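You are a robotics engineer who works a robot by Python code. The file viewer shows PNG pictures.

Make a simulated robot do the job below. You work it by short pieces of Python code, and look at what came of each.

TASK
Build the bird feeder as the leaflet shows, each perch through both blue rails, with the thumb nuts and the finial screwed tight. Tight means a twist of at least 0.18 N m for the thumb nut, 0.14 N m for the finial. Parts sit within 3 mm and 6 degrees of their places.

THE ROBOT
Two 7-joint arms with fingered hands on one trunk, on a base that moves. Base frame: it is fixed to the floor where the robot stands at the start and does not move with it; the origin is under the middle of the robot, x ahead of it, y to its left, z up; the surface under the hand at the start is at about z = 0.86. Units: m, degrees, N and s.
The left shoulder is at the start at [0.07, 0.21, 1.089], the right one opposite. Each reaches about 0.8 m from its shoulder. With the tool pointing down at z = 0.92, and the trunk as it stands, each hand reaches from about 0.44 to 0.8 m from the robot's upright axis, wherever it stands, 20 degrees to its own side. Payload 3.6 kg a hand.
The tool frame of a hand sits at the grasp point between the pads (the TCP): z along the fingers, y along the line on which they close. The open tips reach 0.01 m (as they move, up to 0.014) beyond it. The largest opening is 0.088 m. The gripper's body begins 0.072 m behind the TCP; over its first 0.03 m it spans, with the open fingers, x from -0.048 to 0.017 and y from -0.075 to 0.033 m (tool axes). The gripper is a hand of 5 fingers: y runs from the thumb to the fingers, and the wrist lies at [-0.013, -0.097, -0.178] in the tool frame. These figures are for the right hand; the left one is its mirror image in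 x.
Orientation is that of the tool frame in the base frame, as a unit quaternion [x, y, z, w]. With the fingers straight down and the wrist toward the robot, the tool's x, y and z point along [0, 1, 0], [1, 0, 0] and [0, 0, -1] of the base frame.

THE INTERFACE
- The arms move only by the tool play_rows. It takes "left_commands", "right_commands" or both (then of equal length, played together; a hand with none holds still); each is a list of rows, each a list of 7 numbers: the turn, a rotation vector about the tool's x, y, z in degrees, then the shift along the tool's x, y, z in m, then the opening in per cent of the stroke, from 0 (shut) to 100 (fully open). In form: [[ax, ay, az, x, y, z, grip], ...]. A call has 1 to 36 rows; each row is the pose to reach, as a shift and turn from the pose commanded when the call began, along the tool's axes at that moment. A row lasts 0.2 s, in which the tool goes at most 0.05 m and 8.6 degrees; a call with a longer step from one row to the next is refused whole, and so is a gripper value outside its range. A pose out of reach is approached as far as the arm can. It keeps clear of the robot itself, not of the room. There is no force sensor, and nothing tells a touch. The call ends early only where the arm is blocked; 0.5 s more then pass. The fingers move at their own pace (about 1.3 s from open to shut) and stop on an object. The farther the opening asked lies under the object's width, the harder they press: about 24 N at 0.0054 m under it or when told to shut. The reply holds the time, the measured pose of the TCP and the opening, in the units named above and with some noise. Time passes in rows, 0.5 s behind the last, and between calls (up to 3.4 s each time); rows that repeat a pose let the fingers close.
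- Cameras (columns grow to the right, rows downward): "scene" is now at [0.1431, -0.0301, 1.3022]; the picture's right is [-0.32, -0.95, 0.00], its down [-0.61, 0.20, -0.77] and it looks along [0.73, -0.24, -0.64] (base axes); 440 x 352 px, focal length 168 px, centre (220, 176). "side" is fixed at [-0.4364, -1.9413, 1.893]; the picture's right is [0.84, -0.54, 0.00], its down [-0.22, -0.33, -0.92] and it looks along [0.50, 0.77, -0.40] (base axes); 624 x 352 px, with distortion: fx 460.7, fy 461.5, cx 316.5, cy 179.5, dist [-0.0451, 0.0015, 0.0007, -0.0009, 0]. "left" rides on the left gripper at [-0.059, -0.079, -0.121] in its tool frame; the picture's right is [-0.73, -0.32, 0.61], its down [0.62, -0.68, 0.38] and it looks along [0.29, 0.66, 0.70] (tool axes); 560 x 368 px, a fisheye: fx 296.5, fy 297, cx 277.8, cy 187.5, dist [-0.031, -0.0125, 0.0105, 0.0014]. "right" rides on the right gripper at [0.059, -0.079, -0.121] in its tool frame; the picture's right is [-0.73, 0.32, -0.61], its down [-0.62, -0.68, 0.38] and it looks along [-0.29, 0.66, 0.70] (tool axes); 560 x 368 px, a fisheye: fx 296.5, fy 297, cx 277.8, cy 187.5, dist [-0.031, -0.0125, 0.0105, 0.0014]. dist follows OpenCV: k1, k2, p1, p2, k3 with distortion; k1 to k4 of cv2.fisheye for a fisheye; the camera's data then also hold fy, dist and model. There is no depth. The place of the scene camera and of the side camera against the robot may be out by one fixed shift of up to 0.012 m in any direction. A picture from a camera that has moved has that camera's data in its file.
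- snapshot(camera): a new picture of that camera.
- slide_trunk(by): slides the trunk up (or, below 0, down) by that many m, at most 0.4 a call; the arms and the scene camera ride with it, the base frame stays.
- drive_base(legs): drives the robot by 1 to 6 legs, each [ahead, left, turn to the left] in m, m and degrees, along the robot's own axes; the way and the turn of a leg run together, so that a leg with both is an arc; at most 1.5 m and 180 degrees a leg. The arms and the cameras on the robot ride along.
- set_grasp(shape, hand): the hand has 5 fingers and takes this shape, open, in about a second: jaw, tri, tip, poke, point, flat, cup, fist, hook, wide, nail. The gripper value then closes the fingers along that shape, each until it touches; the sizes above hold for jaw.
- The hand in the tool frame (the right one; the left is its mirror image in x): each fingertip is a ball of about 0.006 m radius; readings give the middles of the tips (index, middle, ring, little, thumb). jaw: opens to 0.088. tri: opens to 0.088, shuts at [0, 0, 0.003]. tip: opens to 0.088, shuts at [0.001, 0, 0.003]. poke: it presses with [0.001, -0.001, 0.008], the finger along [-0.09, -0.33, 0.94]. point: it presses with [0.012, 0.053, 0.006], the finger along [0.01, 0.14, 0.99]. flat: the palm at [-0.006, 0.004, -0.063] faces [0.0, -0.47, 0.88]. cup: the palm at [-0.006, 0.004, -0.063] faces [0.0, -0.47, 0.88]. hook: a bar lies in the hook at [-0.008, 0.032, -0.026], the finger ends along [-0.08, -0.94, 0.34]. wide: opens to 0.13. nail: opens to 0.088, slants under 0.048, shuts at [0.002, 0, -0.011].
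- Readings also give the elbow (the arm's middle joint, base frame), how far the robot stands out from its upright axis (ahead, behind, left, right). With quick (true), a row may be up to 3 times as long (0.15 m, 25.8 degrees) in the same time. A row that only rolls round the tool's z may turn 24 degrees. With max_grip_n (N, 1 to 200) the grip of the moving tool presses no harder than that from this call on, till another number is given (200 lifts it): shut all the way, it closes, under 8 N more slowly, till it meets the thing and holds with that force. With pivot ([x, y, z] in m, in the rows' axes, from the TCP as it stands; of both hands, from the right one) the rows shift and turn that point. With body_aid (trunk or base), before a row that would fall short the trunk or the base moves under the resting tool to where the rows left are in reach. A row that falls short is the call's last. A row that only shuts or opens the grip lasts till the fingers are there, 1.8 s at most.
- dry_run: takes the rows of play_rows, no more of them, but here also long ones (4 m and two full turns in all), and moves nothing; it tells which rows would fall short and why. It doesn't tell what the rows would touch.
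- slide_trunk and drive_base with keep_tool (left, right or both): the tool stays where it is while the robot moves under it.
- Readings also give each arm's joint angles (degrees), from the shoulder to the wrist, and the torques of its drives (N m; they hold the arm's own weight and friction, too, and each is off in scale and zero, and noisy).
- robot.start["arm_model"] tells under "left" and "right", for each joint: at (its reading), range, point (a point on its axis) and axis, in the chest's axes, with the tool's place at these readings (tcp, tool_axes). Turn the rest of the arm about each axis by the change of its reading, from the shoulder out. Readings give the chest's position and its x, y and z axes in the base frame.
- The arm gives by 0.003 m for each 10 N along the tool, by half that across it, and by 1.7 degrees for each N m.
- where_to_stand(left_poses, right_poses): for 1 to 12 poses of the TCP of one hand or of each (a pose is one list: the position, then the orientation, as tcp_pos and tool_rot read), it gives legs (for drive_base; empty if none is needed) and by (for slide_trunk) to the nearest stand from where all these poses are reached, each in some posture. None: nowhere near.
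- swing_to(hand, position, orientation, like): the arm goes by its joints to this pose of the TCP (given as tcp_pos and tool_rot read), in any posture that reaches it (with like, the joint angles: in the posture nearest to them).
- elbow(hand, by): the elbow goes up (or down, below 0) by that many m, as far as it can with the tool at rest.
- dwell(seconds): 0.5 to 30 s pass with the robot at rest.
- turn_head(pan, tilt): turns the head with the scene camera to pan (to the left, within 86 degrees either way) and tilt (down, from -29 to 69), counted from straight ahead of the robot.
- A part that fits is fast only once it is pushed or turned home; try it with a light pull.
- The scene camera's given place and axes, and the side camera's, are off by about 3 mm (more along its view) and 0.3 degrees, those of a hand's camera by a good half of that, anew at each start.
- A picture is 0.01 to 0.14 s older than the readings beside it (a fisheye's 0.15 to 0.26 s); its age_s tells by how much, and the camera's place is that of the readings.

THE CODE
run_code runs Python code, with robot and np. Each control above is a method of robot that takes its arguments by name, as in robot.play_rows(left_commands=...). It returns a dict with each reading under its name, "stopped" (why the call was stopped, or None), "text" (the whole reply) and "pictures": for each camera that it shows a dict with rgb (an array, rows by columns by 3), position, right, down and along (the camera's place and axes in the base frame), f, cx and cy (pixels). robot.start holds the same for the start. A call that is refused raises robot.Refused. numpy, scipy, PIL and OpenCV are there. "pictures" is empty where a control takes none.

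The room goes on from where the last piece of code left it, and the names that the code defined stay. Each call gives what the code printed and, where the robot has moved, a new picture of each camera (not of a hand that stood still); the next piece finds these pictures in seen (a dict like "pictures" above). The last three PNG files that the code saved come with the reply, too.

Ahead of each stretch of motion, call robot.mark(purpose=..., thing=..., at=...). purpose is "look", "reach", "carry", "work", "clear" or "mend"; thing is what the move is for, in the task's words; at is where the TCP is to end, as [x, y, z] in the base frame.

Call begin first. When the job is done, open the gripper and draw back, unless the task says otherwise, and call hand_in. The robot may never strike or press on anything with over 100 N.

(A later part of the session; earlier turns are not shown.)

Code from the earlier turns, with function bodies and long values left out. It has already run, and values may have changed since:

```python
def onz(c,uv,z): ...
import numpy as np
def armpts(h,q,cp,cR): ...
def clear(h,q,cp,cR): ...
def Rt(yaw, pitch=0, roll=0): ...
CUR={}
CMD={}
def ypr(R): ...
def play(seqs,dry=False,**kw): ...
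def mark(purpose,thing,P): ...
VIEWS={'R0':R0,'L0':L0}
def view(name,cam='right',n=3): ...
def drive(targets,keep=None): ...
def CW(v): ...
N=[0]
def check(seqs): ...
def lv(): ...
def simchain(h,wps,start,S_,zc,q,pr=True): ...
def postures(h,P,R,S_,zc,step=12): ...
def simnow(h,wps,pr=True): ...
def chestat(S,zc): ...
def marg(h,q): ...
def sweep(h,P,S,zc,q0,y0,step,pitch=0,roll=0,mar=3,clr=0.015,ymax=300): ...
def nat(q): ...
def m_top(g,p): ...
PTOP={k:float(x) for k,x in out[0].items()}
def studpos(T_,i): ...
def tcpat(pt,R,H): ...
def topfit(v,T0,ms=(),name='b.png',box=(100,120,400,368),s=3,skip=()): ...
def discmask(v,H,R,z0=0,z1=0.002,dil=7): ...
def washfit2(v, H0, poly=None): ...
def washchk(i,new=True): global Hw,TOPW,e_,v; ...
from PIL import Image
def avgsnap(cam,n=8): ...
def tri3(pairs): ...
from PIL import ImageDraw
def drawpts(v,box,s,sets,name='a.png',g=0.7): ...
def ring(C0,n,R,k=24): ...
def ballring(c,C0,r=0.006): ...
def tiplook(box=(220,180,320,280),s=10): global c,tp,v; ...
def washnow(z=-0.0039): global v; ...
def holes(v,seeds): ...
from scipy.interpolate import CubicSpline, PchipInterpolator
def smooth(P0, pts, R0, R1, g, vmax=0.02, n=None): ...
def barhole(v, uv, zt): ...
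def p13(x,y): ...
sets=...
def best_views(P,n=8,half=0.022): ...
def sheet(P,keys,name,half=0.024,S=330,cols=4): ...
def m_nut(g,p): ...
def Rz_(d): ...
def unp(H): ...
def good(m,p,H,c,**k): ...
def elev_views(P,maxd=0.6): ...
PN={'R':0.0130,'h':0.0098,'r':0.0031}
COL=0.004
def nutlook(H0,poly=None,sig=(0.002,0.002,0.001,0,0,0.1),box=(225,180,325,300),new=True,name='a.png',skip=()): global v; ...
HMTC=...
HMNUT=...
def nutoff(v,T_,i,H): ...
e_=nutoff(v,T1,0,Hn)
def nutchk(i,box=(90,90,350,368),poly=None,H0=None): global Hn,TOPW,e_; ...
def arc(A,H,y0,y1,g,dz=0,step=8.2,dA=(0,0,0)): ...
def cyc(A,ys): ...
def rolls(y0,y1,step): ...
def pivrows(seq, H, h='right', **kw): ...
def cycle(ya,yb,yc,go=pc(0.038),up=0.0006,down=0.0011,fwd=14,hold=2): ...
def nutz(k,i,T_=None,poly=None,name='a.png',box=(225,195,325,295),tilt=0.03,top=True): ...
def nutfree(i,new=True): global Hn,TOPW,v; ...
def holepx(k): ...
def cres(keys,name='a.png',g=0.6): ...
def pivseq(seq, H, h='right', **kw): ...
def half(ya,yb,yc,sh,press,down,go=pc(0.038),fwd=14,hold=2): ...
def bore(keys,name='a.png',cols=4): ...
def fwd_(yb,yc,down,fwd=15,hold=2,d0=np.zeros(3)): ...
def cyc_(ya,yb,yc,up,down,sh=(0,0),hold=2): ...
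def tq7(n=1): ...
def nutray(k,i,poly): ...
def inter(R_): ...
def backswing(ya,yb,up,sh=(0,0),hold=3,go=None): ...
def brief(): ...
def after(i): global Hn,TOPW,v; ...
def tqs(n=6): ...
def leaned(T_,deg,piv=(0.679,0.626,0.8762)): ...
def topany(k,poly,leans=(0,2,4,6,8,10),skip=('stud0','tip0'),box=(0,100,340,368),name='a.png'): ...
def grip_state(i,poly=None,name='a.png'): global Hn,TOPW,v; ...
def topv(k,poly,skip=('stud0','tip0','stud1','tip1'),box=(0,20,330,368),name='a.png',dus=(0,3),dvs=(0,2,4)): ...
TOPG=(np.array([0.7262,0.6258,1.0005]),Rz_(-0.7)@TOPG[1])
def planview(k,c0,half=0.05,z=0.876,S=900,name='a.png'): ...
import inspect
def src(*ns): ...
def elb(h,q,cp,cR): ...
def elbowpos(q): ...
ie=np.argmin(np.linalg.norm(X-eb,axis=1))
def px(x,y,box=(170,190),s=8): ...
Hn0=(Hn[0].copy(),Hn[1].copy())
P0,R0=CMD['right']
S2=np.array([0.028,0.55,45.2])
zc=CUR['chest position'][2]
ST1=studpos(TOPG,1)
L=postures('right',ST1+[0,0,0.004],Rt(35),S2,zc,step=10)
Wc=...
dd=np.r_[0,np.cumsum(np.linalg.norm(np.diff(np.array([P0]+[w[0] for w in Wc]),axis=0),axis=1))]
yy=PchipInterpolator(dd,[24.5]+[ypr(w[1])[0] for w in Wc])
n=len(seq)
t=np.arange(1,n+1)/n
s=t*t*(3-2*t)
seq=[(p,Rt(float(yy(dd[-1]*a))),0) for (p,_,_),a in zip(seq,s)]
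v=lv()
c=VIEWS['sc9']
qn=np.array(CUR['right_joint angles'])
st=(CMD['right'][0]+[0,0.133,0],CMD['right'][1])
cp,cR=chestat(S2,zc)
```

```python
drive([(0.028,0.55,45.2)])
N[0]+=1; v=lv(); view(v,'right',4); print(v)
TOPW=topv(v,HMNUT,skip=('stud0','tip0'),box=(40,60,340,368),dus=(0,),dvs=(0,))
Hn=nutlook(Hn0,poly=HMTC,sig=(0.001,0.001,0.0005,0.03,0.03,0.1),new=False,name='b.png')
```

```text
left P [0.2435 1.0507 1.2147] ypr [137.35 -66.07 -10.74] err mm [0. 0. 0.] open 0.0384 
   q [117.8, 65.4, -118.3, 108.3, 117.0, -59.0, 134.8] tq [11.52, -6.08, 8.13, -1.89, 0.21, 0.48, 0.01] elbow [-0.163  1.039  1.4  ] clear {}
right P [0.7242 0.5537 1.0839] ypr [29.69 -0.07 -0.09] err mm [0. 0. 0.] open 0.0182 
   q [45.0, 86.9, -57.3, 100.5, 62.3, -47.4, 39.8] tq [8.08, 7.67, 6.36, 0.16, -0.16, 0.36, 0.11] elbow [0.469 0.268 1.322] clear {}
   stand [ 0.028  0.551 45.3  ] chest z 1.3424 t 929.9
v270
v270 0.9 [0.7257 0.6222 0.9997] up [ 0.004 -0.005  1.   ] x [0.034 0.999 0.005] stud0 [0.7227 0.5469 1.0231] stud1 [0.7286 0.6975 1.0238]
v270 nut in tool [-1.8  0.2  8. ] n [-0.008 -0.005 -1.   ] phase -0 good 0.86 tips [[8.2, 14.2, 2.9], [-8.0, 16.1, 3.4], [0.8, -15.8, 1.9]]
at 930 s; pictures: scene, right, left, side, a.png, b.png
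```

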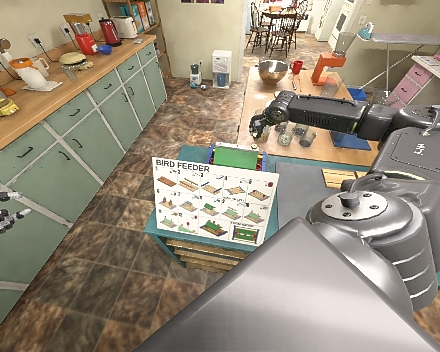

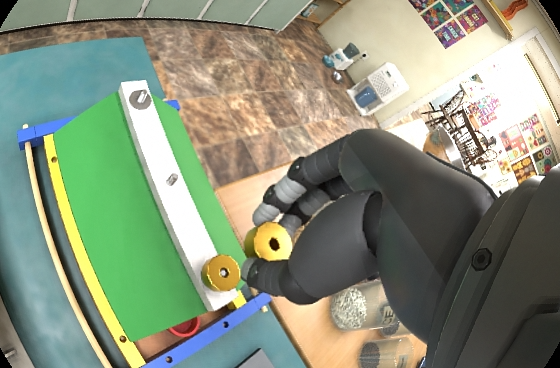

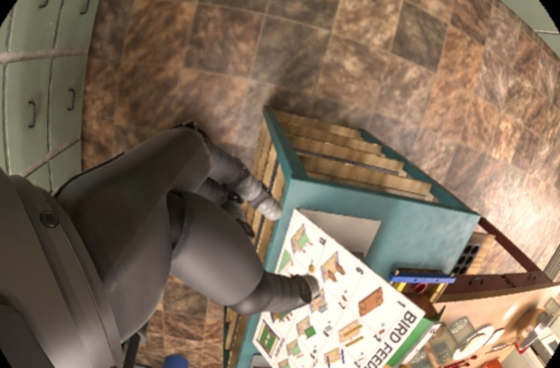

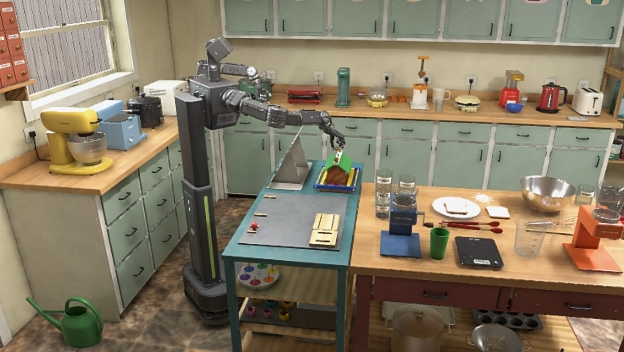

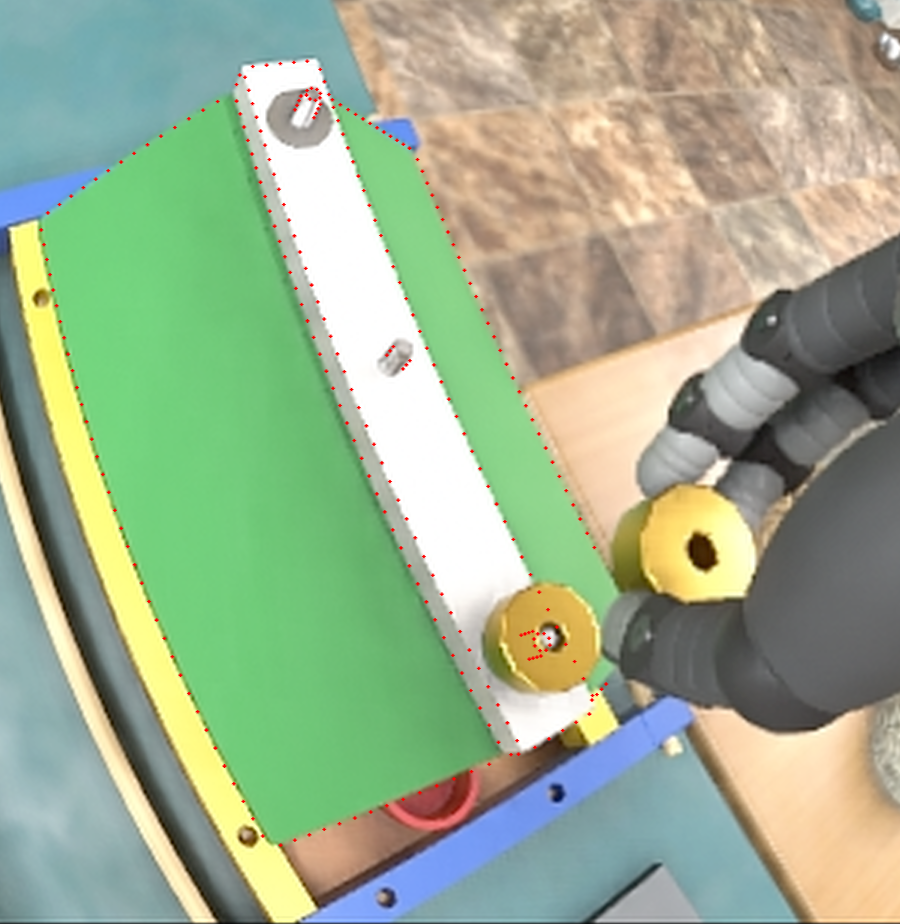

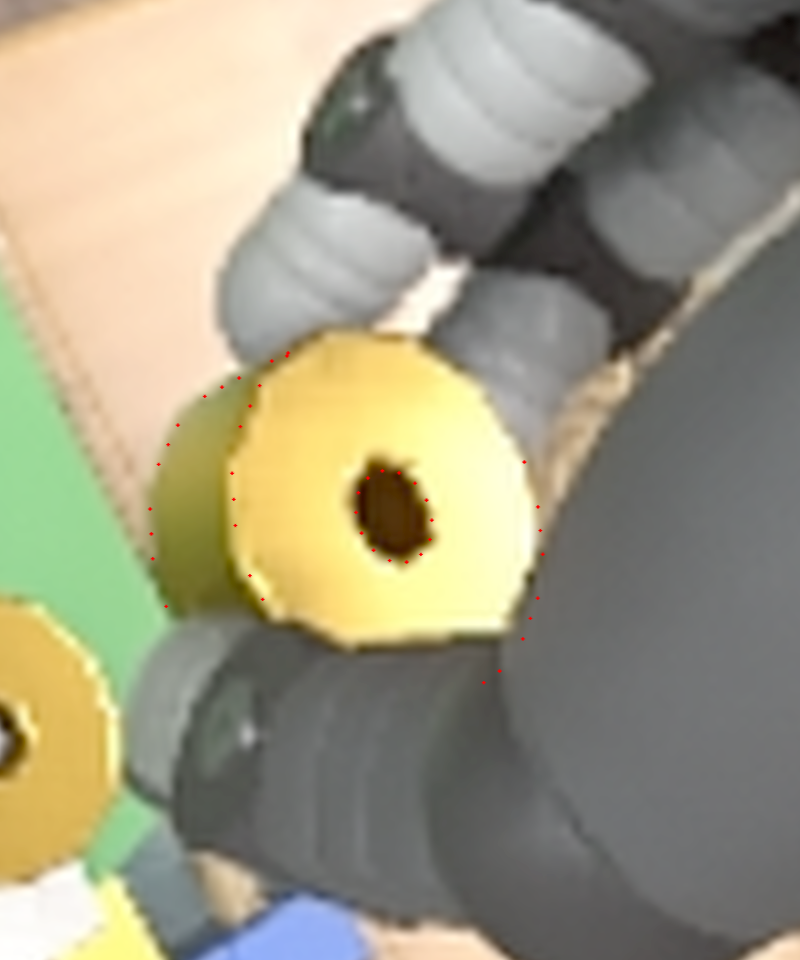

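```python
TOPG0=TOPG; TOPG=(TOPG[0]+np.array([-0.0005,-0.0036,-0.0008]),TOPG[1]); ST1=studpos(TOPW,1); Hn0=(Hn[0].copy(),Hn[1].copy())
HN=Hn[0]+[0,0,COL]; print(HN)
R1=Rt(95); Pt=ST1+[0,0,0.015]-R1@HN
P0,R0=CMD['right']; seq=smooth(P0,[(0.728,0.63,1.08),Pt+[0,-0.008,0.014],Pt],R0,R1,0,vmax=0.025)
print(len(seq)); simnow('right',seq[3::3]+[seq[-1]]); check({'right':seq}); play({'right':seq+[seq[-1]]*2})
nutchk(1)
```

```text
[-0.00178173  0.00022541  0.01196255]
13
     [0.727 0.589 1.083] [44. -0. -0.] [ 47.  80. -56.  93.  73. -46.  16.] [35, 0.122, 'leaf', 0.0]
     [0.728 0.639 1.079] [66. -0. -0.] [ 52.  70. -55.  81.  88. -51. -17.] [30, 0.124, 'leaf', 0.0]
     [0.727 0.686 1.067] [86. -0. -0.] [ 57.  58. -54.  65.  97. -62. -46.] [19, 0.096, 'leaf', 0.0]
     [0.727 0.697 1.051] [95. -0.  0.] [ 58.  52. -53.  55. 100. -67. -59.] [14, 0.08, 'leaf', 0.0001]
     [0.727 0.697 1.051] [95. -0.  0.] [ 58.  52. -53.  55. 100. -67. -59.] [14, 0.08, 'leaf', 0.0001]
right P [0.7274 0.698  1.051 ] ypr [95.3   0.15  0.29] err mm [0.5 0.8 0.2] open 0.0192 
   q [56.7, 52.9, -51.0, 58.1, 98.7, -67.1, -58.2] tq [13.78, 4.57, 4.61, 1.87, 0.41, 0.19, 0.14] elbow [0.519 0.418 1.244] clear {'leaf': 0.078}
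   stand [ 0.028  0.551 45.3  ] chest z 1.3415 t 932.9
v271 nut in tool [-2.  -0.1  8.1] n [ 0.008  0.008 -1.   ] phase -1 good 0.85 tips [[7.3, 14.4, 2.6], [-6.7, 15.0, 3.2], [0.8, -15.8, 1.9]]
   top [0.7271 0.6247 0.9983] [88.85 -0.43  0.02] good 0.97
   collar from stud tip (u,v,z) [ 0.55 -1.36 13.75] nut axis [-0.005  0.007  1.   ]
at 933 s; pictures: scene, right, side, a.png, b.png
```

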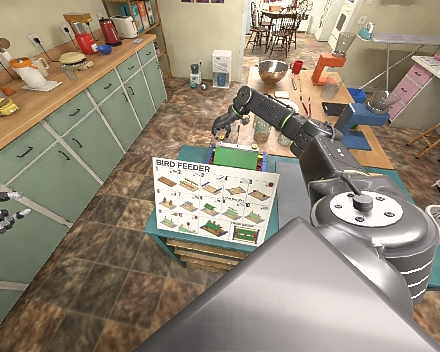

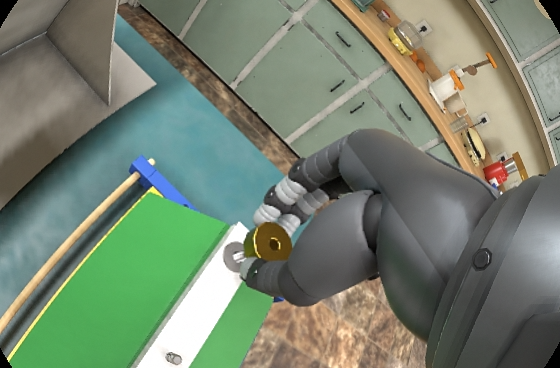

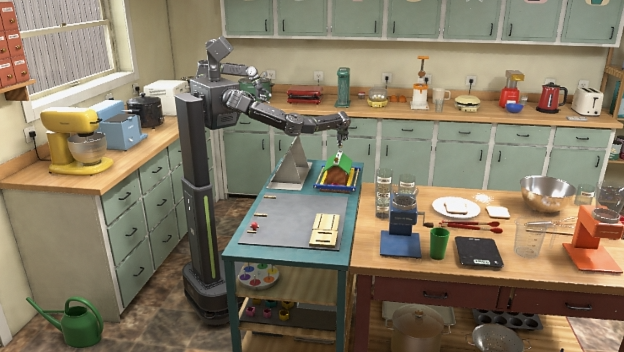

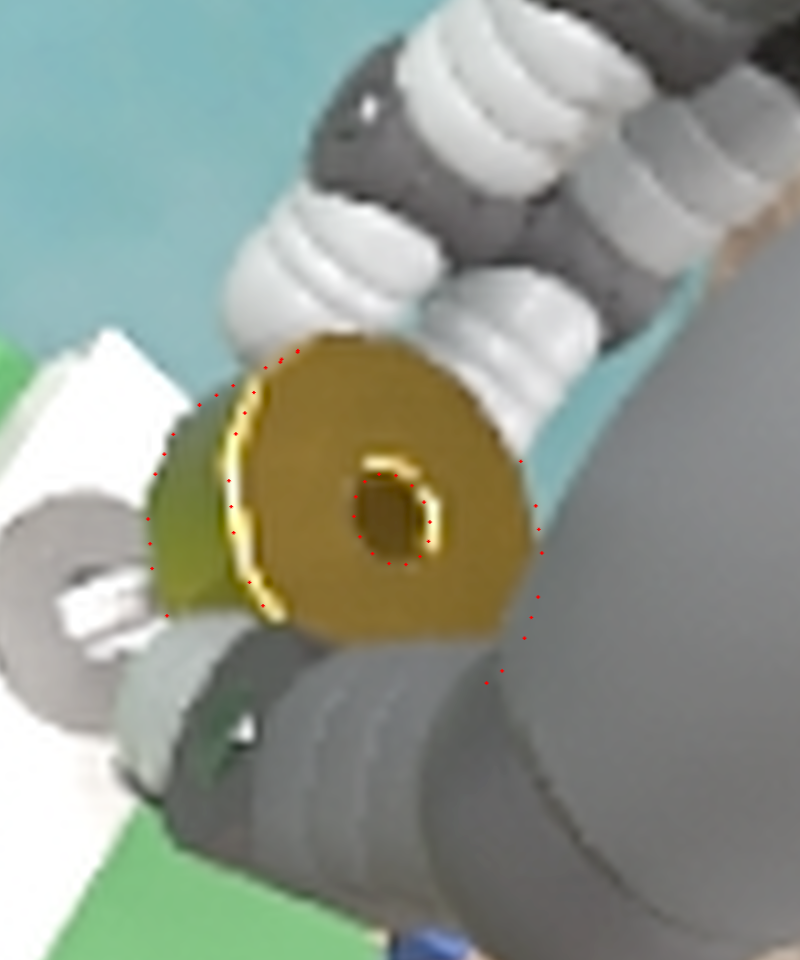

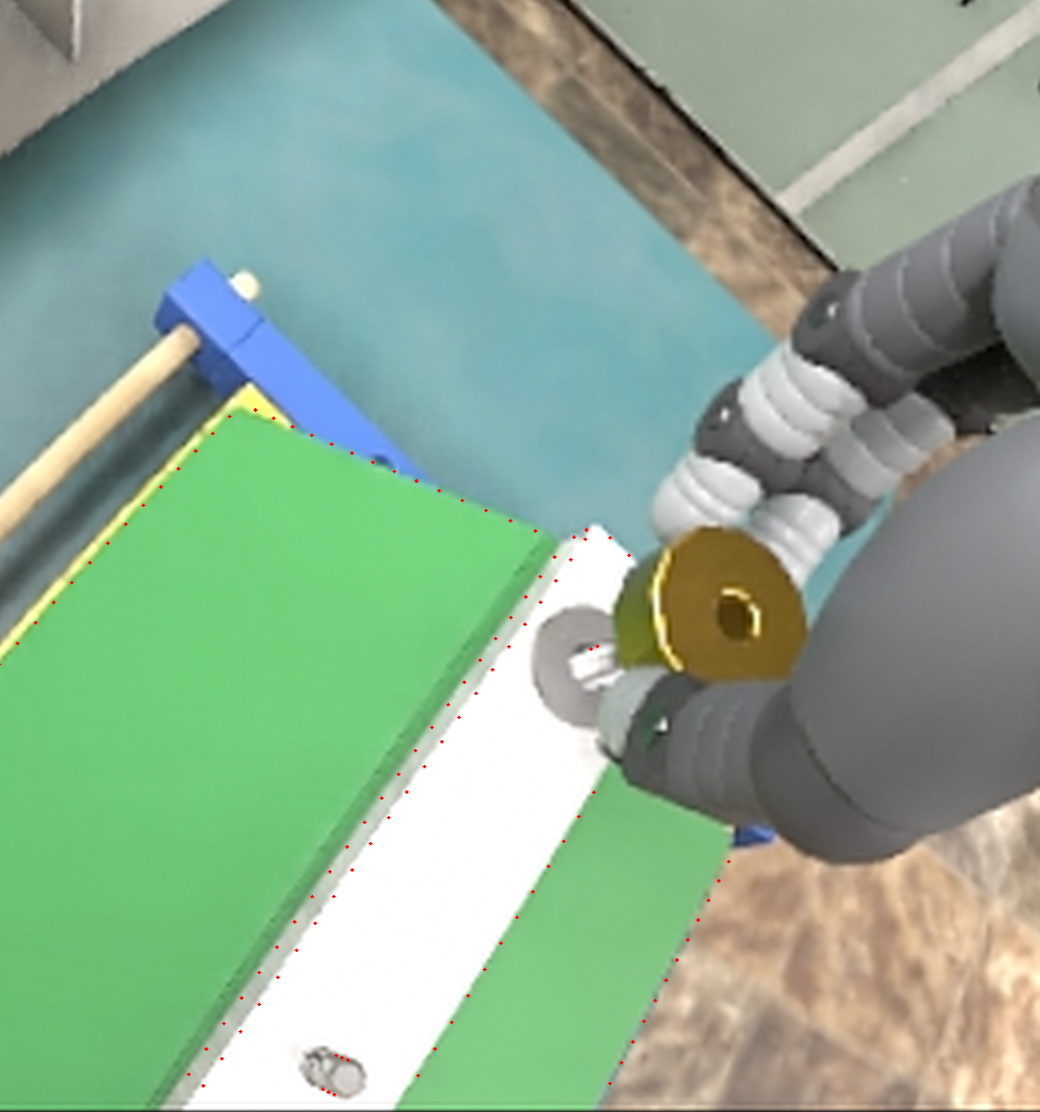

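```python
print({k:round(float(x),4) for k,x in PTOP.items()}, PN, COL)
S1=studpos(TOPW,1); c=CW(v)
sets=[(c,ring(S1-[0,0,dz],0.002,n=16) if 'n' in inspect.signature(ring).parameters else ring(S1-[0,0,dz],0.002),col) for dz,col in ((0.0115,(255,0,0)),(0.006,(0,160,0)),(0,(0,0,255)))]
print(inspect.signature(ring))
drawpts(v,(215,230,275,290),16,sets,'a.png',g=1.6)
```

```text
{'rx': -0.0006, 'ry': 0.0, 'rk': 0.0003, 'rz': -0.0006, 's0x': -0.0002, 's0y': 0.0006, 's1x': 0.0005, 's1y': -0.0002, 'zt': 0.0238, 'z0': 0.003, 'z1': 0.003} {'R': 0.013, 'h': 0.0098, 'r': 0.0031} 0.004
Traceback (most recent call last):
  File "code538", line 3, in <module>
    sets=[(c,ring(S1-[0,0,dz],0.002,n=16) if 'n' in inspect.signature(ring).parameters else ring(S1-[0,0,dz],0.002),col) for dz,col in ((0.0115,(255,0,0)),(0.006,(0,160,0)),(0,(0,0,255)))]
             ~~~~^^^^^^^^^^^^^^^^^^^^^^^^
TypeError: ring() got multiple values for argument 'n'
at 933 s; pictures: none, as the robot has not moved
```

```python
def circ(C,r,n=16): a=np.arange(n)*2*np.pi/n; return np.array(C)+np.c_[np.cos(a),np.sin(a),0*a]*r
sets=[(c,circ(S1-[0,0,dz],0.002),col) for dz,col in ((0.0118,(255,0,0)),(0.006,(0,160,0)),(0,(0,0,255)))]+[(c,circ(S1-[0,0,0.0118],0.008,24),(255,0,255))]
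drawpts(v,(215,230,275,290),16,sets,'a.png',g=1.6)
```

```text
at 933 s; pictures: a.png
```

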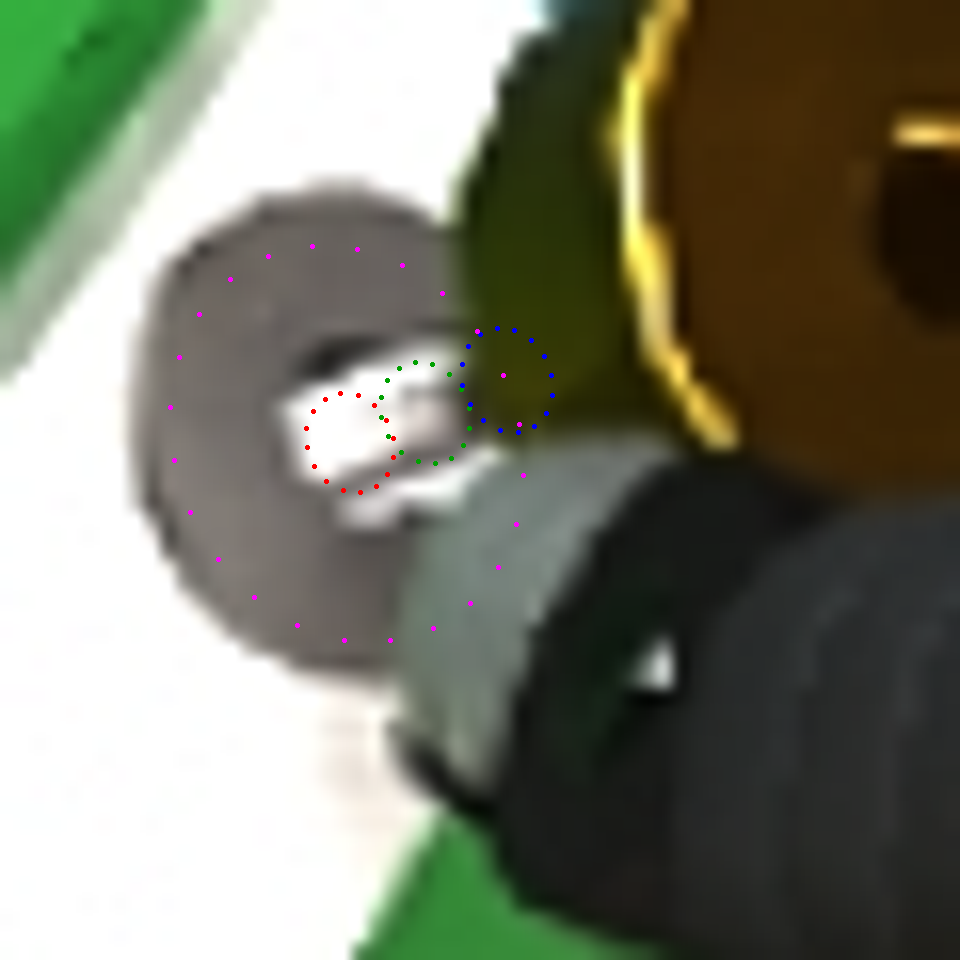

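```python
P0,R0=CMD['right']; d=np.array([-e_[0],-e_[1],-(e_[2]-0.003)]); print(e_,d)
seq=[(P0+d*np.array([a,a,b]),R0,0) for a,b in ((0.6,0.25),(1,0.6),(1,0.9),(1,1),(1,1),(1,1))]
play({'right':seq}); nutchk(1)
```

```text
[ 0.00055026 -0.00135853  0.0137482 ] [-0.00055026  0.00135853 -0.0107482 ]
right P [0.7274 0.6984 1.0407] ypr [95.19  0.15  0.29] err mm [ 1.1 -0.1  0.7] open 0.0193 
   q [56.0, 52.2, -51.0, 57.1, 98.6, -66.3, -59.0] tq [13.4, 5.22, 4.68, 2.01, 0.4, 0.23, 0.16] elbow [0.516 0.422 1.245] clear {'leaf': 0.074}
   stand [ 0.028  0.551 45.3  ] chest z 1.3415 t 934.2
v272 nut in tool [-2.   0.1  8.3] n [ 0.     0.004 -1.   ] phase -1 good 0.91 tips [[7.3, 14.4, 2.6], [-6.7, 15.0, 3.2], [0.8, -15.8, 1.9]]
   top [0.7263 0.6236 0.9989] [88.29 -0.4   0.26] good 0.97
   collar from stud tip (u,v,z) [ 0.42 -0.27  4.29] nut axis [0.004 0.005 1.   ]
at 934 s; pictures: scene, right, side, a.png, b.png
```

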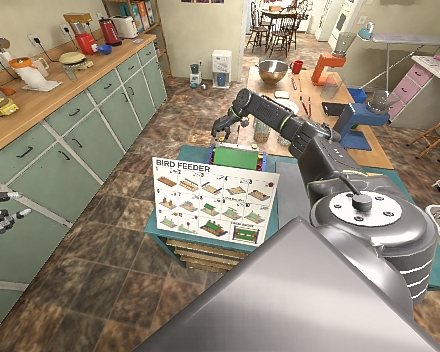

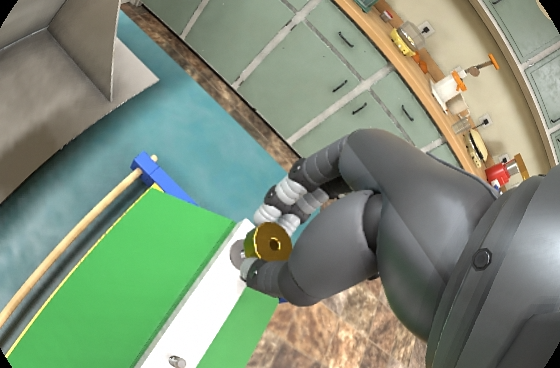

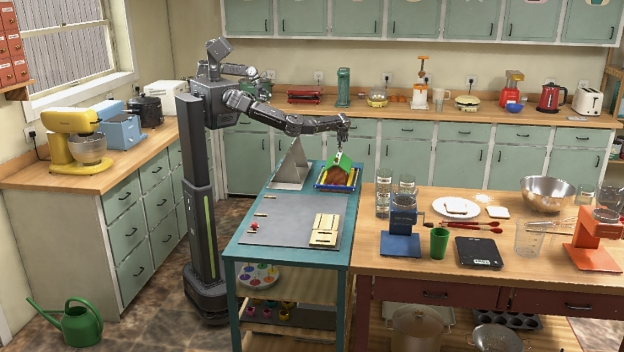

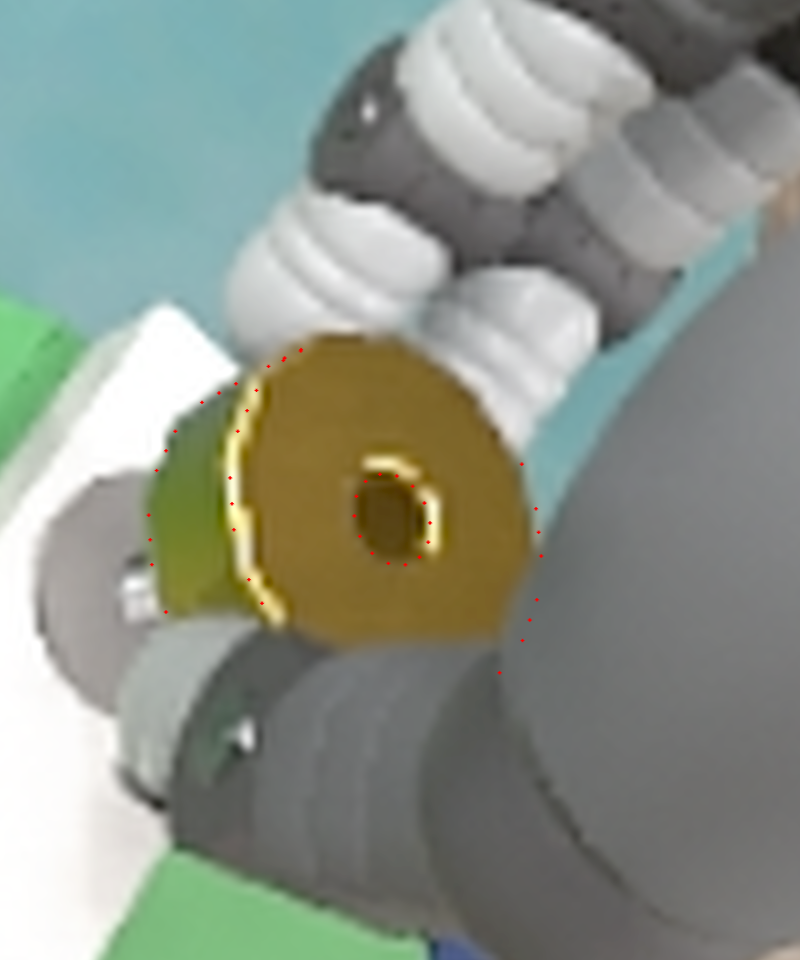

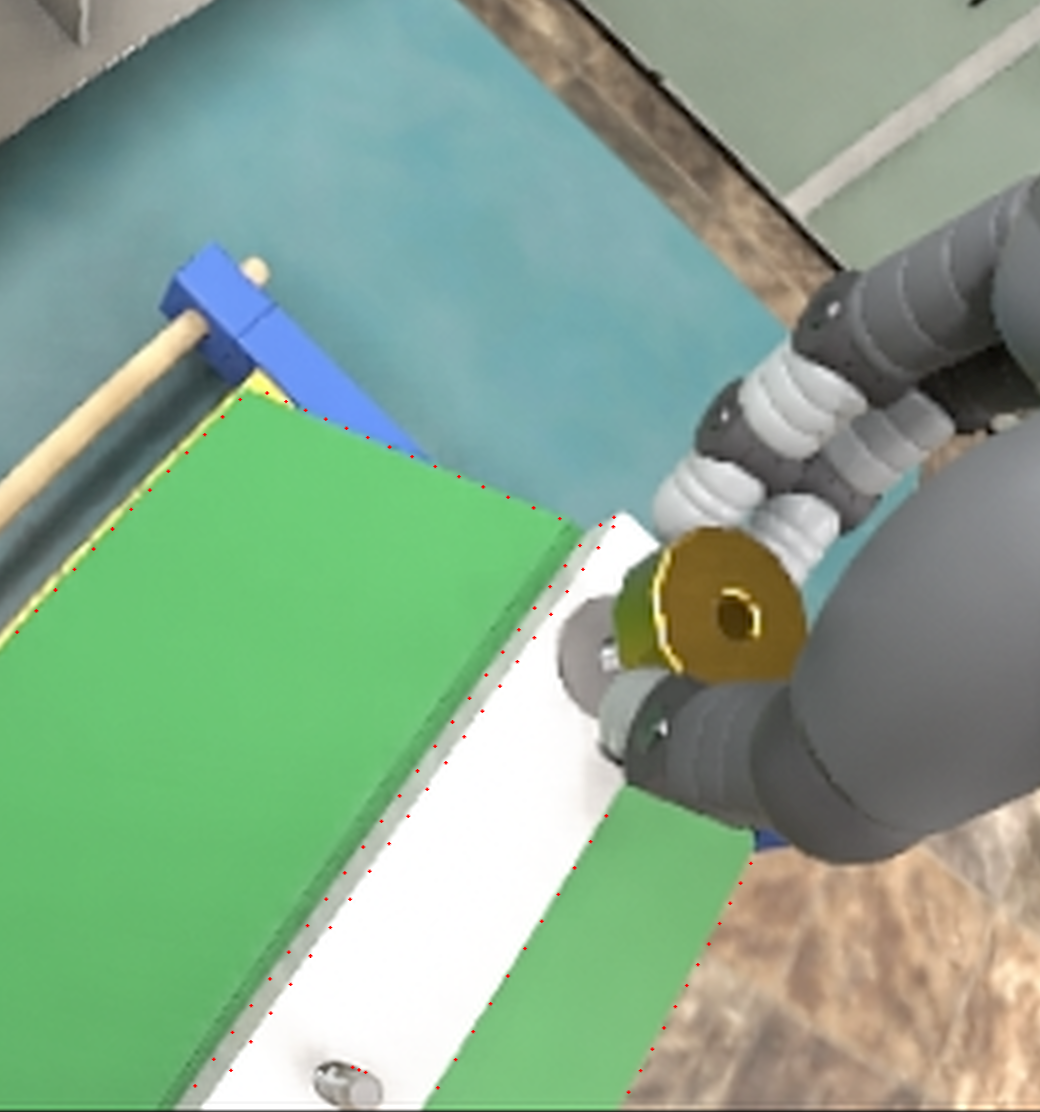

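```python
tq0=np.array(CUR['right_joint torques'])
P0,R0=CMD['right']; d=np.array([-0.0005,0.0003,-0.0102])
seq=[(P0+d*np.array([a,a,b]),R0,0) for a,b in ((0.7,0.15),(1,0.35),(1,0.55),(1,0.75),(1,0.92),(1,1),(1,1),(1,1))]
play({'right':seq}); print(np.round(np.array(CUR['right_joint torques'])-tq0,2)); nutchk(1)
```

```text
right P [0.7264 0.6997 1.0284] ypr [95.19  0.15  0.29] err mm [ 0.6  0.8 -1.4] open 0.0193 
   q [55.2, 51.3, -50.9, 56.1, 98.5, -65.5, -59.9] tq [13.25, 4.79, 4.55, 1.75, 0.48, 0.2, 0.13] elbow [0.515 0.423 1.238] clear {'leaf': 0.068}
   stand [ 0.028  0.551 45.3  ] chest z 1.3415 t 935.9
[-0.15 -0.43 -0.13 -0.26  0.08 -0.03 -0.03]
v273 nut in tool [-2.  -0.   8.2] n [-0.038  0.016 -0.999] phase -2 good 0.89 tips [[7.3, 14.4, 2.6], [-6.7, 15.0, 3.2], [0.8, -15.8, 1.9]]
   top [0.726  0.6259 0.9987] [88.39 -0.38  0.3 ] good 0.97
   collar from stud tip (u,v,z) [-0.56  0.93 -6.39] nut axis [0.041 0.02  0.999]
at 936 s; pictures: scene, right, side, a.png, b.png
```

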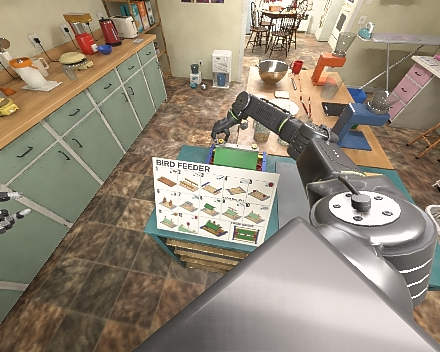

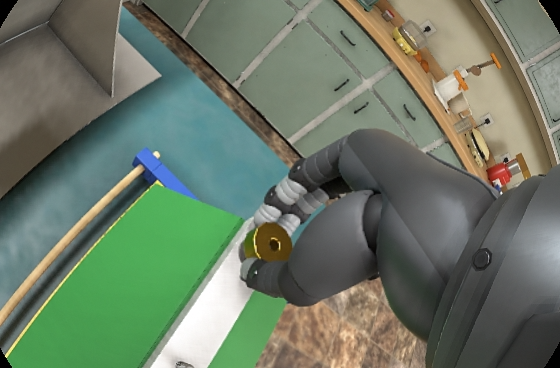

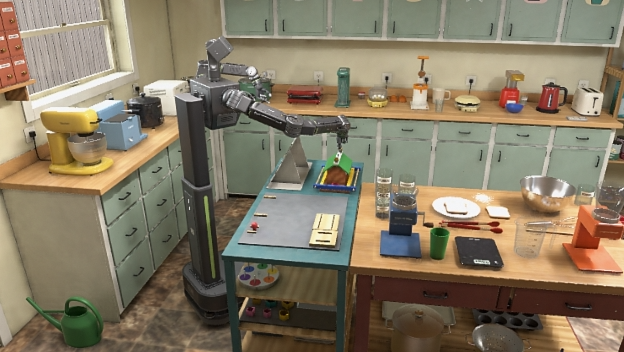

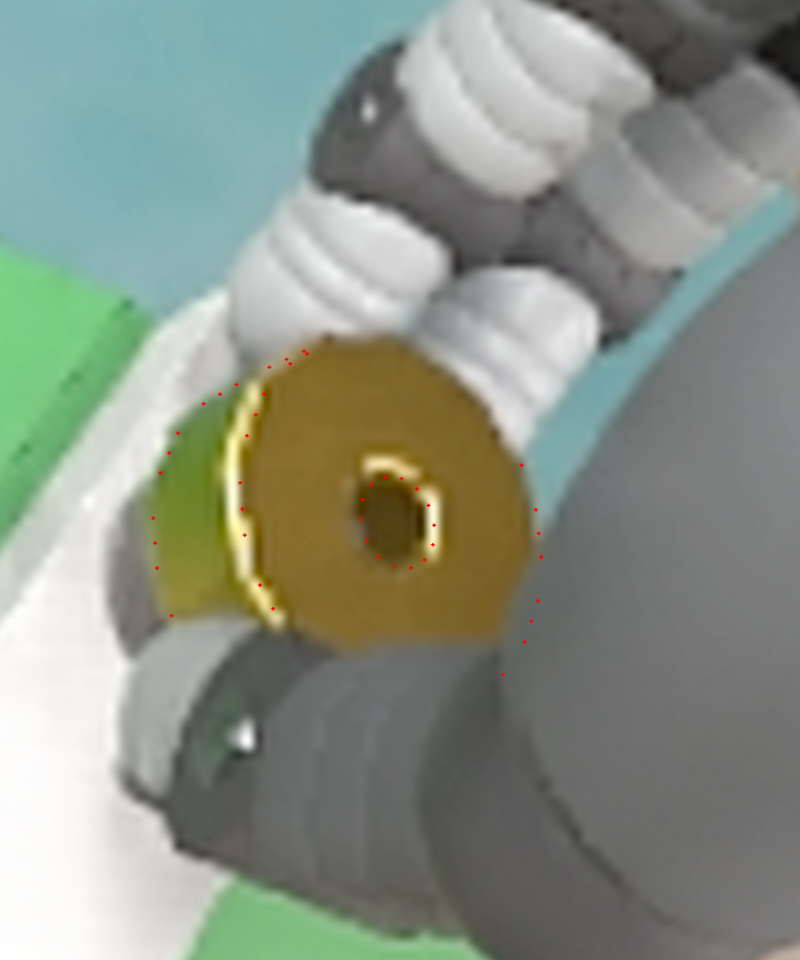

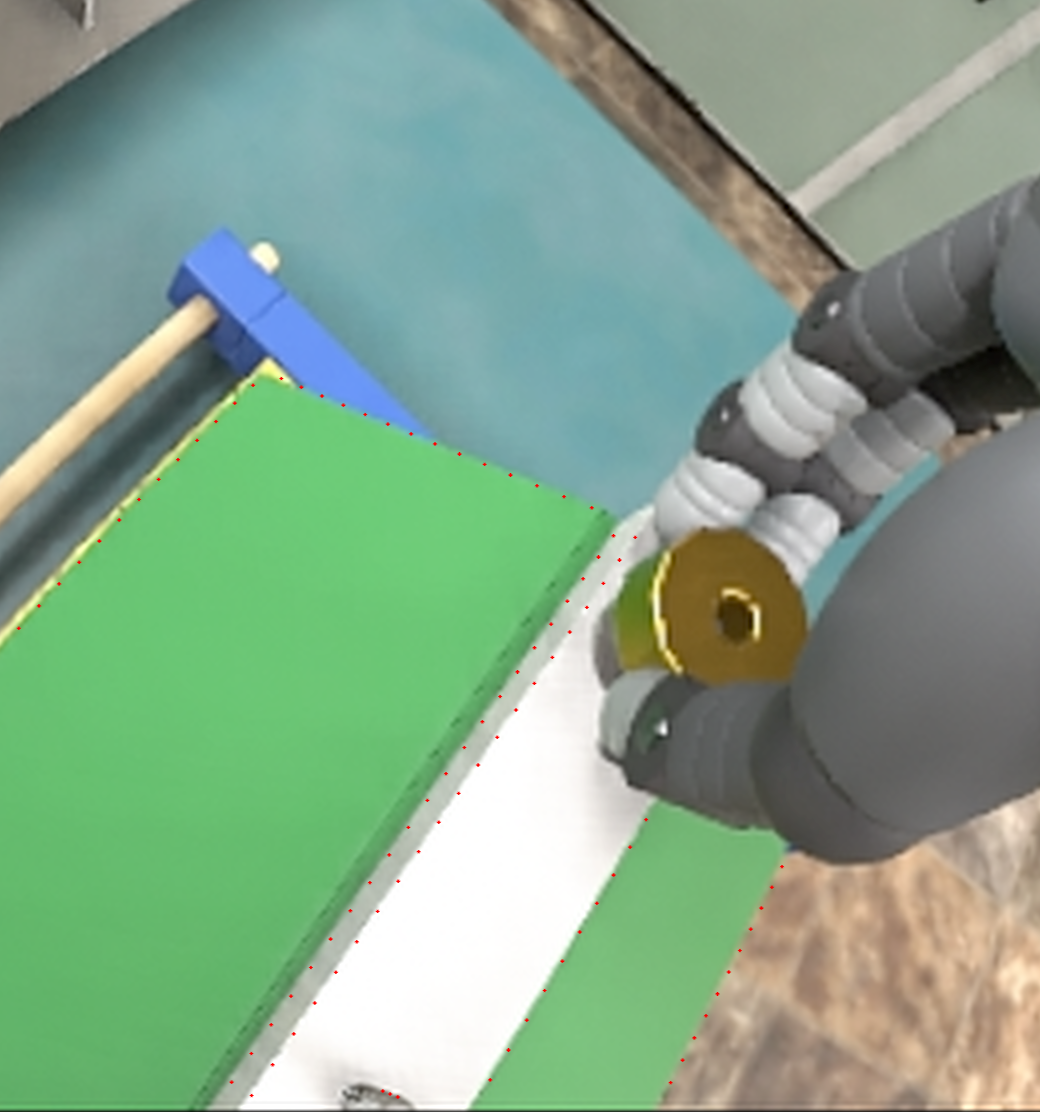

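```python
mark('work','second thumb nut',CMD['right'][0])
HAX=np.array([-0.002,-0.0003,0]); d0=np.array([0.0002,-0.0004,-0.0012])
seq=fwd_(95,-35,0.0005,fwd=15,hold=2,d0=d0)
pivseq(seq,HAX); turned=130
print(np.round(np.array(CUR['right_joint torques'])-tq0,2))
after(1)
```

```text
right P [0.7299 0.7001 1.0304] ypr [-34.81   0.23  -0.03] err mm [0.5 0.3 2.3] open 0.0179 
   q [88.0, 42.2, -113.0, 70.7, 61.1, -81.1, 117.6] tq [14.44, -0.5, 4.35, -1.18, -0.32, -0.26, 0.11] elbow [0.531 0.496 1.322] clear {'leaf': 0.109, 'feeder': 0.119}
   stand [ 0.028  0.551 45.3  ] chest z 1.3402 t 938.8
[ 1.04 -5.72 -0.33 -3.19 -0.72 -0.49 -0.05]
   top [0.7267 0.6256 0.9992] [88.45 -0.24  0.63] good 0.90
v274 collar-tip [-0.89 -0.25 -5.08] axis [ 0.013 -0.011  1.   ] phase world 3 in tool [-1.2 -1.2  5.6] good 0.80 [-5.1, -5.2, -5.1, -5.3]
   tips [[7.3, 13.4, 3.7], [-6.7, 15.0, 3.2], [0.2, -15.6, 2.4]]
at 939 s; pictures: scene, right, side, b.png, a.png
```

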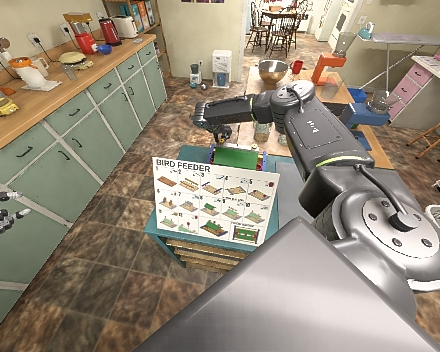

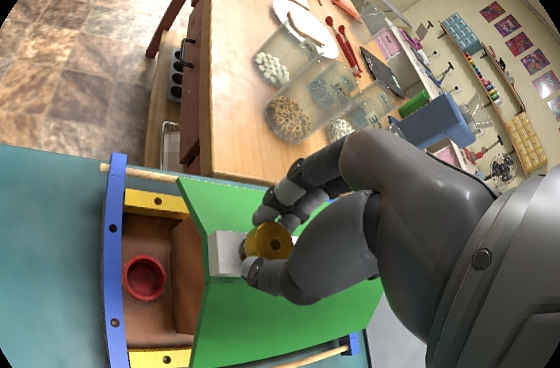

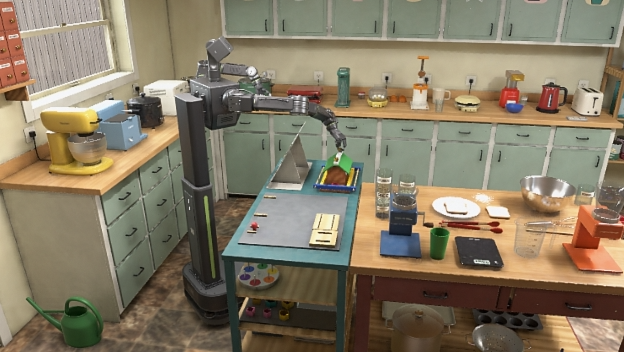

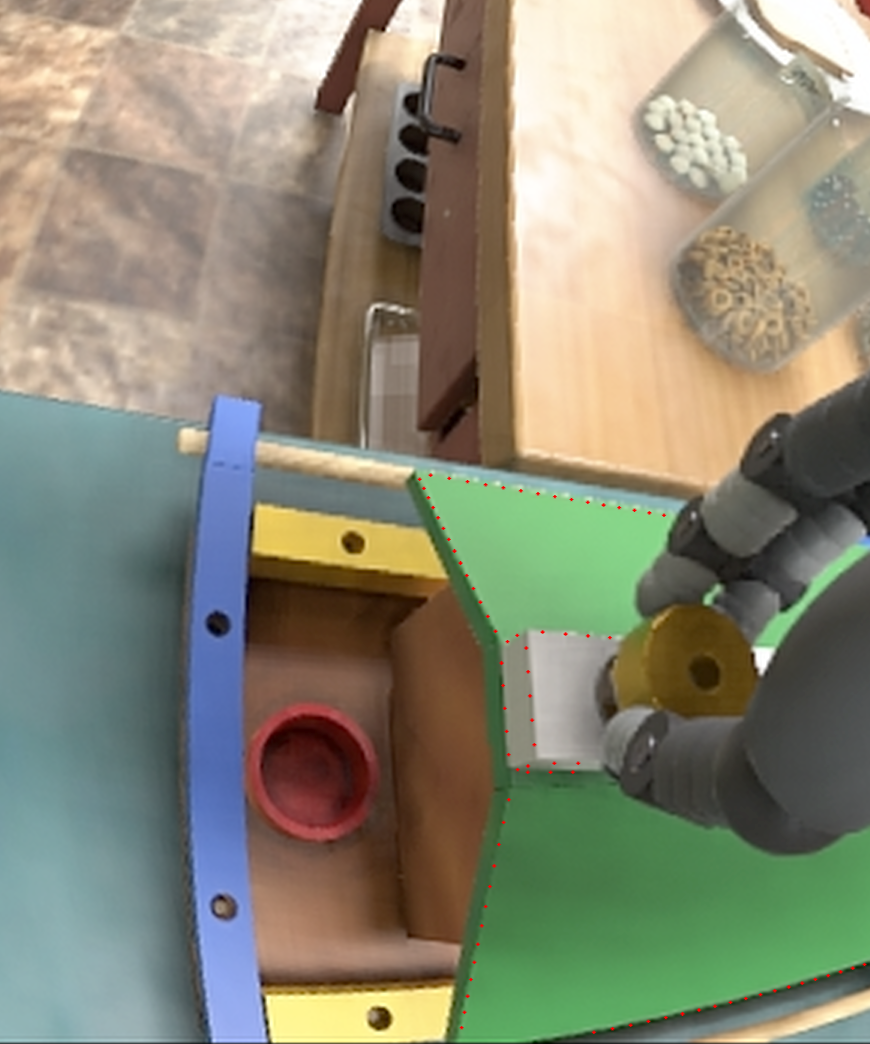

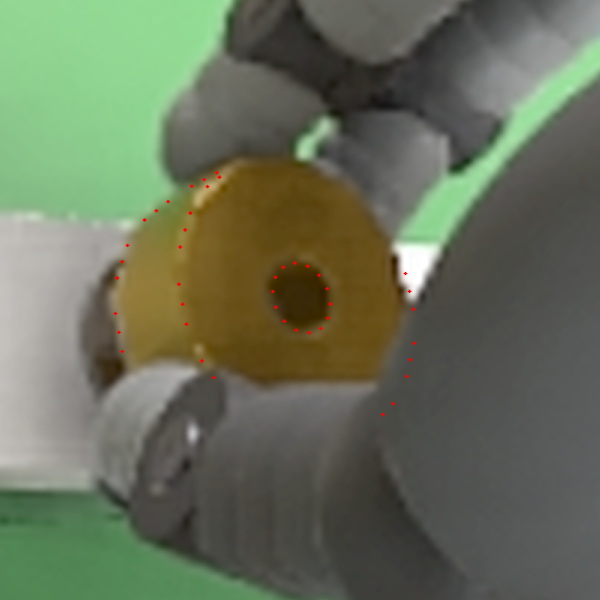

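```python
for i in range(222,275):
    k='v%d'%i
    if k in VIEWS and 'tcp' in VIEWS[k]:
        t=VIEWS[k]['tcp']; tp=VIEWS[k]['tips']
        print(k,np.round(t[0],4),round(ypr(t[1])[0]),'gap',round((tp[0][1]-tp[4][1])*1000,1))
```

```text
v222 [0.7355 0.4574 0.8719] -1 gap 43.6
v223 [0.7354 0.4575 0.872 ] -1 gap 12.1
v224 [0.7403 0.4367 0.8931] 15 gap 42.8
v225 [0.7403 0.4367 0.8931] 15 gap 42.8
v226 [0.7404 0.4371 0.8551] 15 gap 42.7
v227 [0.7397 0.4359 0.8972] 15 gap 27.2
v228 [0.729  0.5501 1.0265] 15 gap 27.4
v229 [0.7292 0.5492 1.0235] 15 gap 27.4
v230 [0.7303 0.5476 1.0192] 15 gap 26.9
v231 [0.7295 0.5454 1.0447] 15 gap 43.6
v232 [0.7857 0.217  0.904 ] -3 gap 54.9
v233 [0.7828 0.2193 0.8794] -3 gap 52.1
v234 [0.7829 0.2193 0.8792] -3 gap 27.4
v235 [0.728  0.5539 1.0561] 95 gap 28.4
v236 [0.7257 0.5491 1.0386] 95 gap 28.4
v237 [0.7242 0.5508 1.0385] 95 gap 28.4
v238 [0.7243 0.5516 1.0332] 95 gap 28.4
v239 [0.7253 0.5518 1.0292] 95 gap 28.4
v240 [0.7253 0.5517 1.0287] 95 gap 27.6
v241 [0.7287 0.5529 1.0289] -15 gap 27.4
v242 [0.7297 0.5527 1.0276] -15 gap 26.9
v243 [0.729  0.5542 1.0297] -15 gap 51.8
v244 [0.7285 0.5517 1.0281] -12 gap 29.5
v245 [0.727  0.5517 1.0306] -12 gap 29.3
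v246 [0.7272 0.5526 1.028 ] -12 gap 27.5
v247 [0.728  0.5527 1.0267] -12 gap 58.6
v248 [0.7237 0.5499 1.029 ] 95 gap 58.6
v249 [0.7279 0.5515 1.0287] -12 gap 29.5
v250 [0.7295 0.5514 1.0285] -12 gap 25.9
v251 [0.7235 0.5503 1.029 ] 95 gap 55.2
v252 [0.7294 0.5509 1.0276] -35 gap 27.9
v253 [0.7287 0.5513 1.0283] -35 gap 26.9
v254 [0.7286 0.5508 1.0282] -35 gap 26.3
v255 [0.7288 0.5508 1.0281] -35 gap 27.9
v256 [0.7283 0.5497 1.026 ] -35 gap 27.3
v257 [0.7298 0.5506 1.026 ] -35 gap 27.7
v258 [0.7283 0.5511 1.0239] -35 gap 8.1
v259 [0.7283 0.5499 1.0252] -35 gap 0.9
v260 [0.7646 0.5504 1.0255] -35 gap -0.6
v261 [0.7278 0.5532 1.0479] 20 gap 58.8
v262 [0.727  0.5556 1.0265] 20 gap 4.2
v263 [0.7313 0.5723 1.0315] 20 gap -5.8
v264 [0.7313 0.5723 1.0315] 20 gap -5.8
v265 [0.701  0.46   1.0648] 18 gap 52.6
v266 [0.3911 0.1722 0.9131] 25 gap 52.6
v267 [0.3864 0.1682 0.8798] 25 gap 52.6
v268 [0.3863 0.1681 0.8798] 25 gap 29.8
v269 [0.7248 0.4243 1.0843] 30 gap 30.0
v270 [0.7242 0.5537 1.0839] 30 gap 30.0
v271 [0.7274 0.698  1.051 ] 95 gap 30.2
v272 [0.7274 0.6984 1.0407] 95 gap 30.2
v273 [0.7264 0.6997 1.0284] 95 gap 30.2
v274 [0.7299 0.7001 1.0304] -35 gap 29.0
at 939 s; pictures: none, as the robot has not moved
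```

```python
def nutsheet(keys,name='a.png',box=(215,200,315,300),s=4,cols=3,g=0.6):
    ims=[]
    for k in keys:
        im=Image.fromarray((255*(VIEWS[k]['rgb']/255.)**g).astype(np.uint8)).crop(box); im=im.resize((im.width*s,im.height*s),Image.BICUBIC); ImageDraw.Draw(im).text((4,4),k,fill=(255,0,0)); ims.append(np.array(im))
    while len(ims)%cols: ims.append(np.zeros_like(ims[0]))
    Image.fromarray(np.vstack([np.hstack(ims[i:i+cols]) for i in range(0,len(ims),cols)])).save(name)
keepT=TOPW
for k in ('v239','v240','v241','v242','v244','v246','v249','v252','v254','v257'):
    TOPW=TOPG0
    try: nutz(k,0)
    except Exception as e: print(k,e)
TOPW=keepT
nutsheet(['v241','v242','v252','v253','v257','v274','v240','v273','v272'],'a.png')
```

```text
top [0.7266 0.6265 1.0011] [89.4  -0.14  0.15] good 0.89
v239 collar-tip [ 0.24  0.21 -6.52] axis [-0.015 -0.015  1.   ] phase world 0 in tool [-1.7 -1.6  8.4] good 0.84 [-6.5, -6.4, -6.5, -6.6]
   top [0.7269 0.6268 1.0013] [89.33 -0.12  0.07] good 0.91
v240 collar-tip [-0.21  0.16 -6.4 ] axis [0.042 0.026 0.999] phase world 6 in tool [-1.9 -1.1  7.7] good 0.87 [-6.4, -6.4, -6.4, -6.4]
   top [0.7276 0.6271 0.9996] [89.   -0.02  0.2 ] good 0.95
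v241 collar-tip [-0.23 -0.27 -6.52] axis [-0.006 -0.015  1.   ] phase world 14 in tool [-2.  -1.3  6.6] good 0.87 [-6.5, -6.7, -6.3, -6.5]
   top [0.7286 0.6269 1.0003] [88.88 -0.02 -0.13] good 0.95
v242 collar-tip [-0.9  -0.79 -5.49] axis [-0.01  -0.022  1.   ] phase world 5 in tool [-3.7 -3.2  4.7] good 0.97 [-5.5, -5.6, -5.6, -5.5]
   top [0.7299 0.6269 0.9995] [89.23 -0.14  0.2 ] good 0.92
v244 collar-tip [-0.21 -0.14 -7.05] axis [-0.008 -0.015  1.   ] phase world 17 in tool [-1.3 -1.3  6.6] good 0.89 [-7.1, -7.2, -7.1, -7.2]
   top [0.728  0.6261 0.9997] [88.93 -0.06  0.22] good 0.95
v246 collar-tip [-0.79 -0.79 -6.48] axis [-0.008 -0.031  0.999] phase world 27 in tool [-2.4 -2.2  6.8] good 0.78 [-6.5, -6.4, -6.2, -6.5]
   top [0.7294 0.6259 1.0007] [89.15 -0.02  0.26] good 0.95
v249 collar-tip [-0.93 -0.78 -6.49] axis [ 0.007 -0.03   1.   ] phase world 18 in tool [-2.2 -1.8  6.5] good 0.85 [-6.5, -6.7, -6.5, -6.6]
   top [0.7291 0.6246 1.0011] [88.86 -0.25 -0.46] good 0.96
v252 collar-tip [-0.44 -0.22 -6.35] axis [-0.006 -0.029  1.   ] phase world 25 in tool [-2.6 -2.1  6.4] good 0.81 [-6.4, -6.6, -6.3, -6.3]
   top [0.729  0.6268 1.    ] [88.6  -0.22 -0.48] good 0.94
v254 collar-tip [-0.23 -0.06 -7.3 ] axis [-0.011 -0.032  0.999] phase world 9 in tool [-2.4 -2.7  6. ] good 0.79 [-7.3, -7.0, -7.3, -7.3]
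   top [0.7287 0.6257 0.9995] [88.71 -0.32 -0.32] good 0.92
v257 collar-tip [ 0.77  0.08 -8.87] axis [ 0.019 -0.023  1.   ] phase world 26 in tool [-1.9 -1.3  7. ] good 0.89 [-8.9, -8.5, -8.4, -8.6]
at 939 s; pictures: b.png, a.png
```

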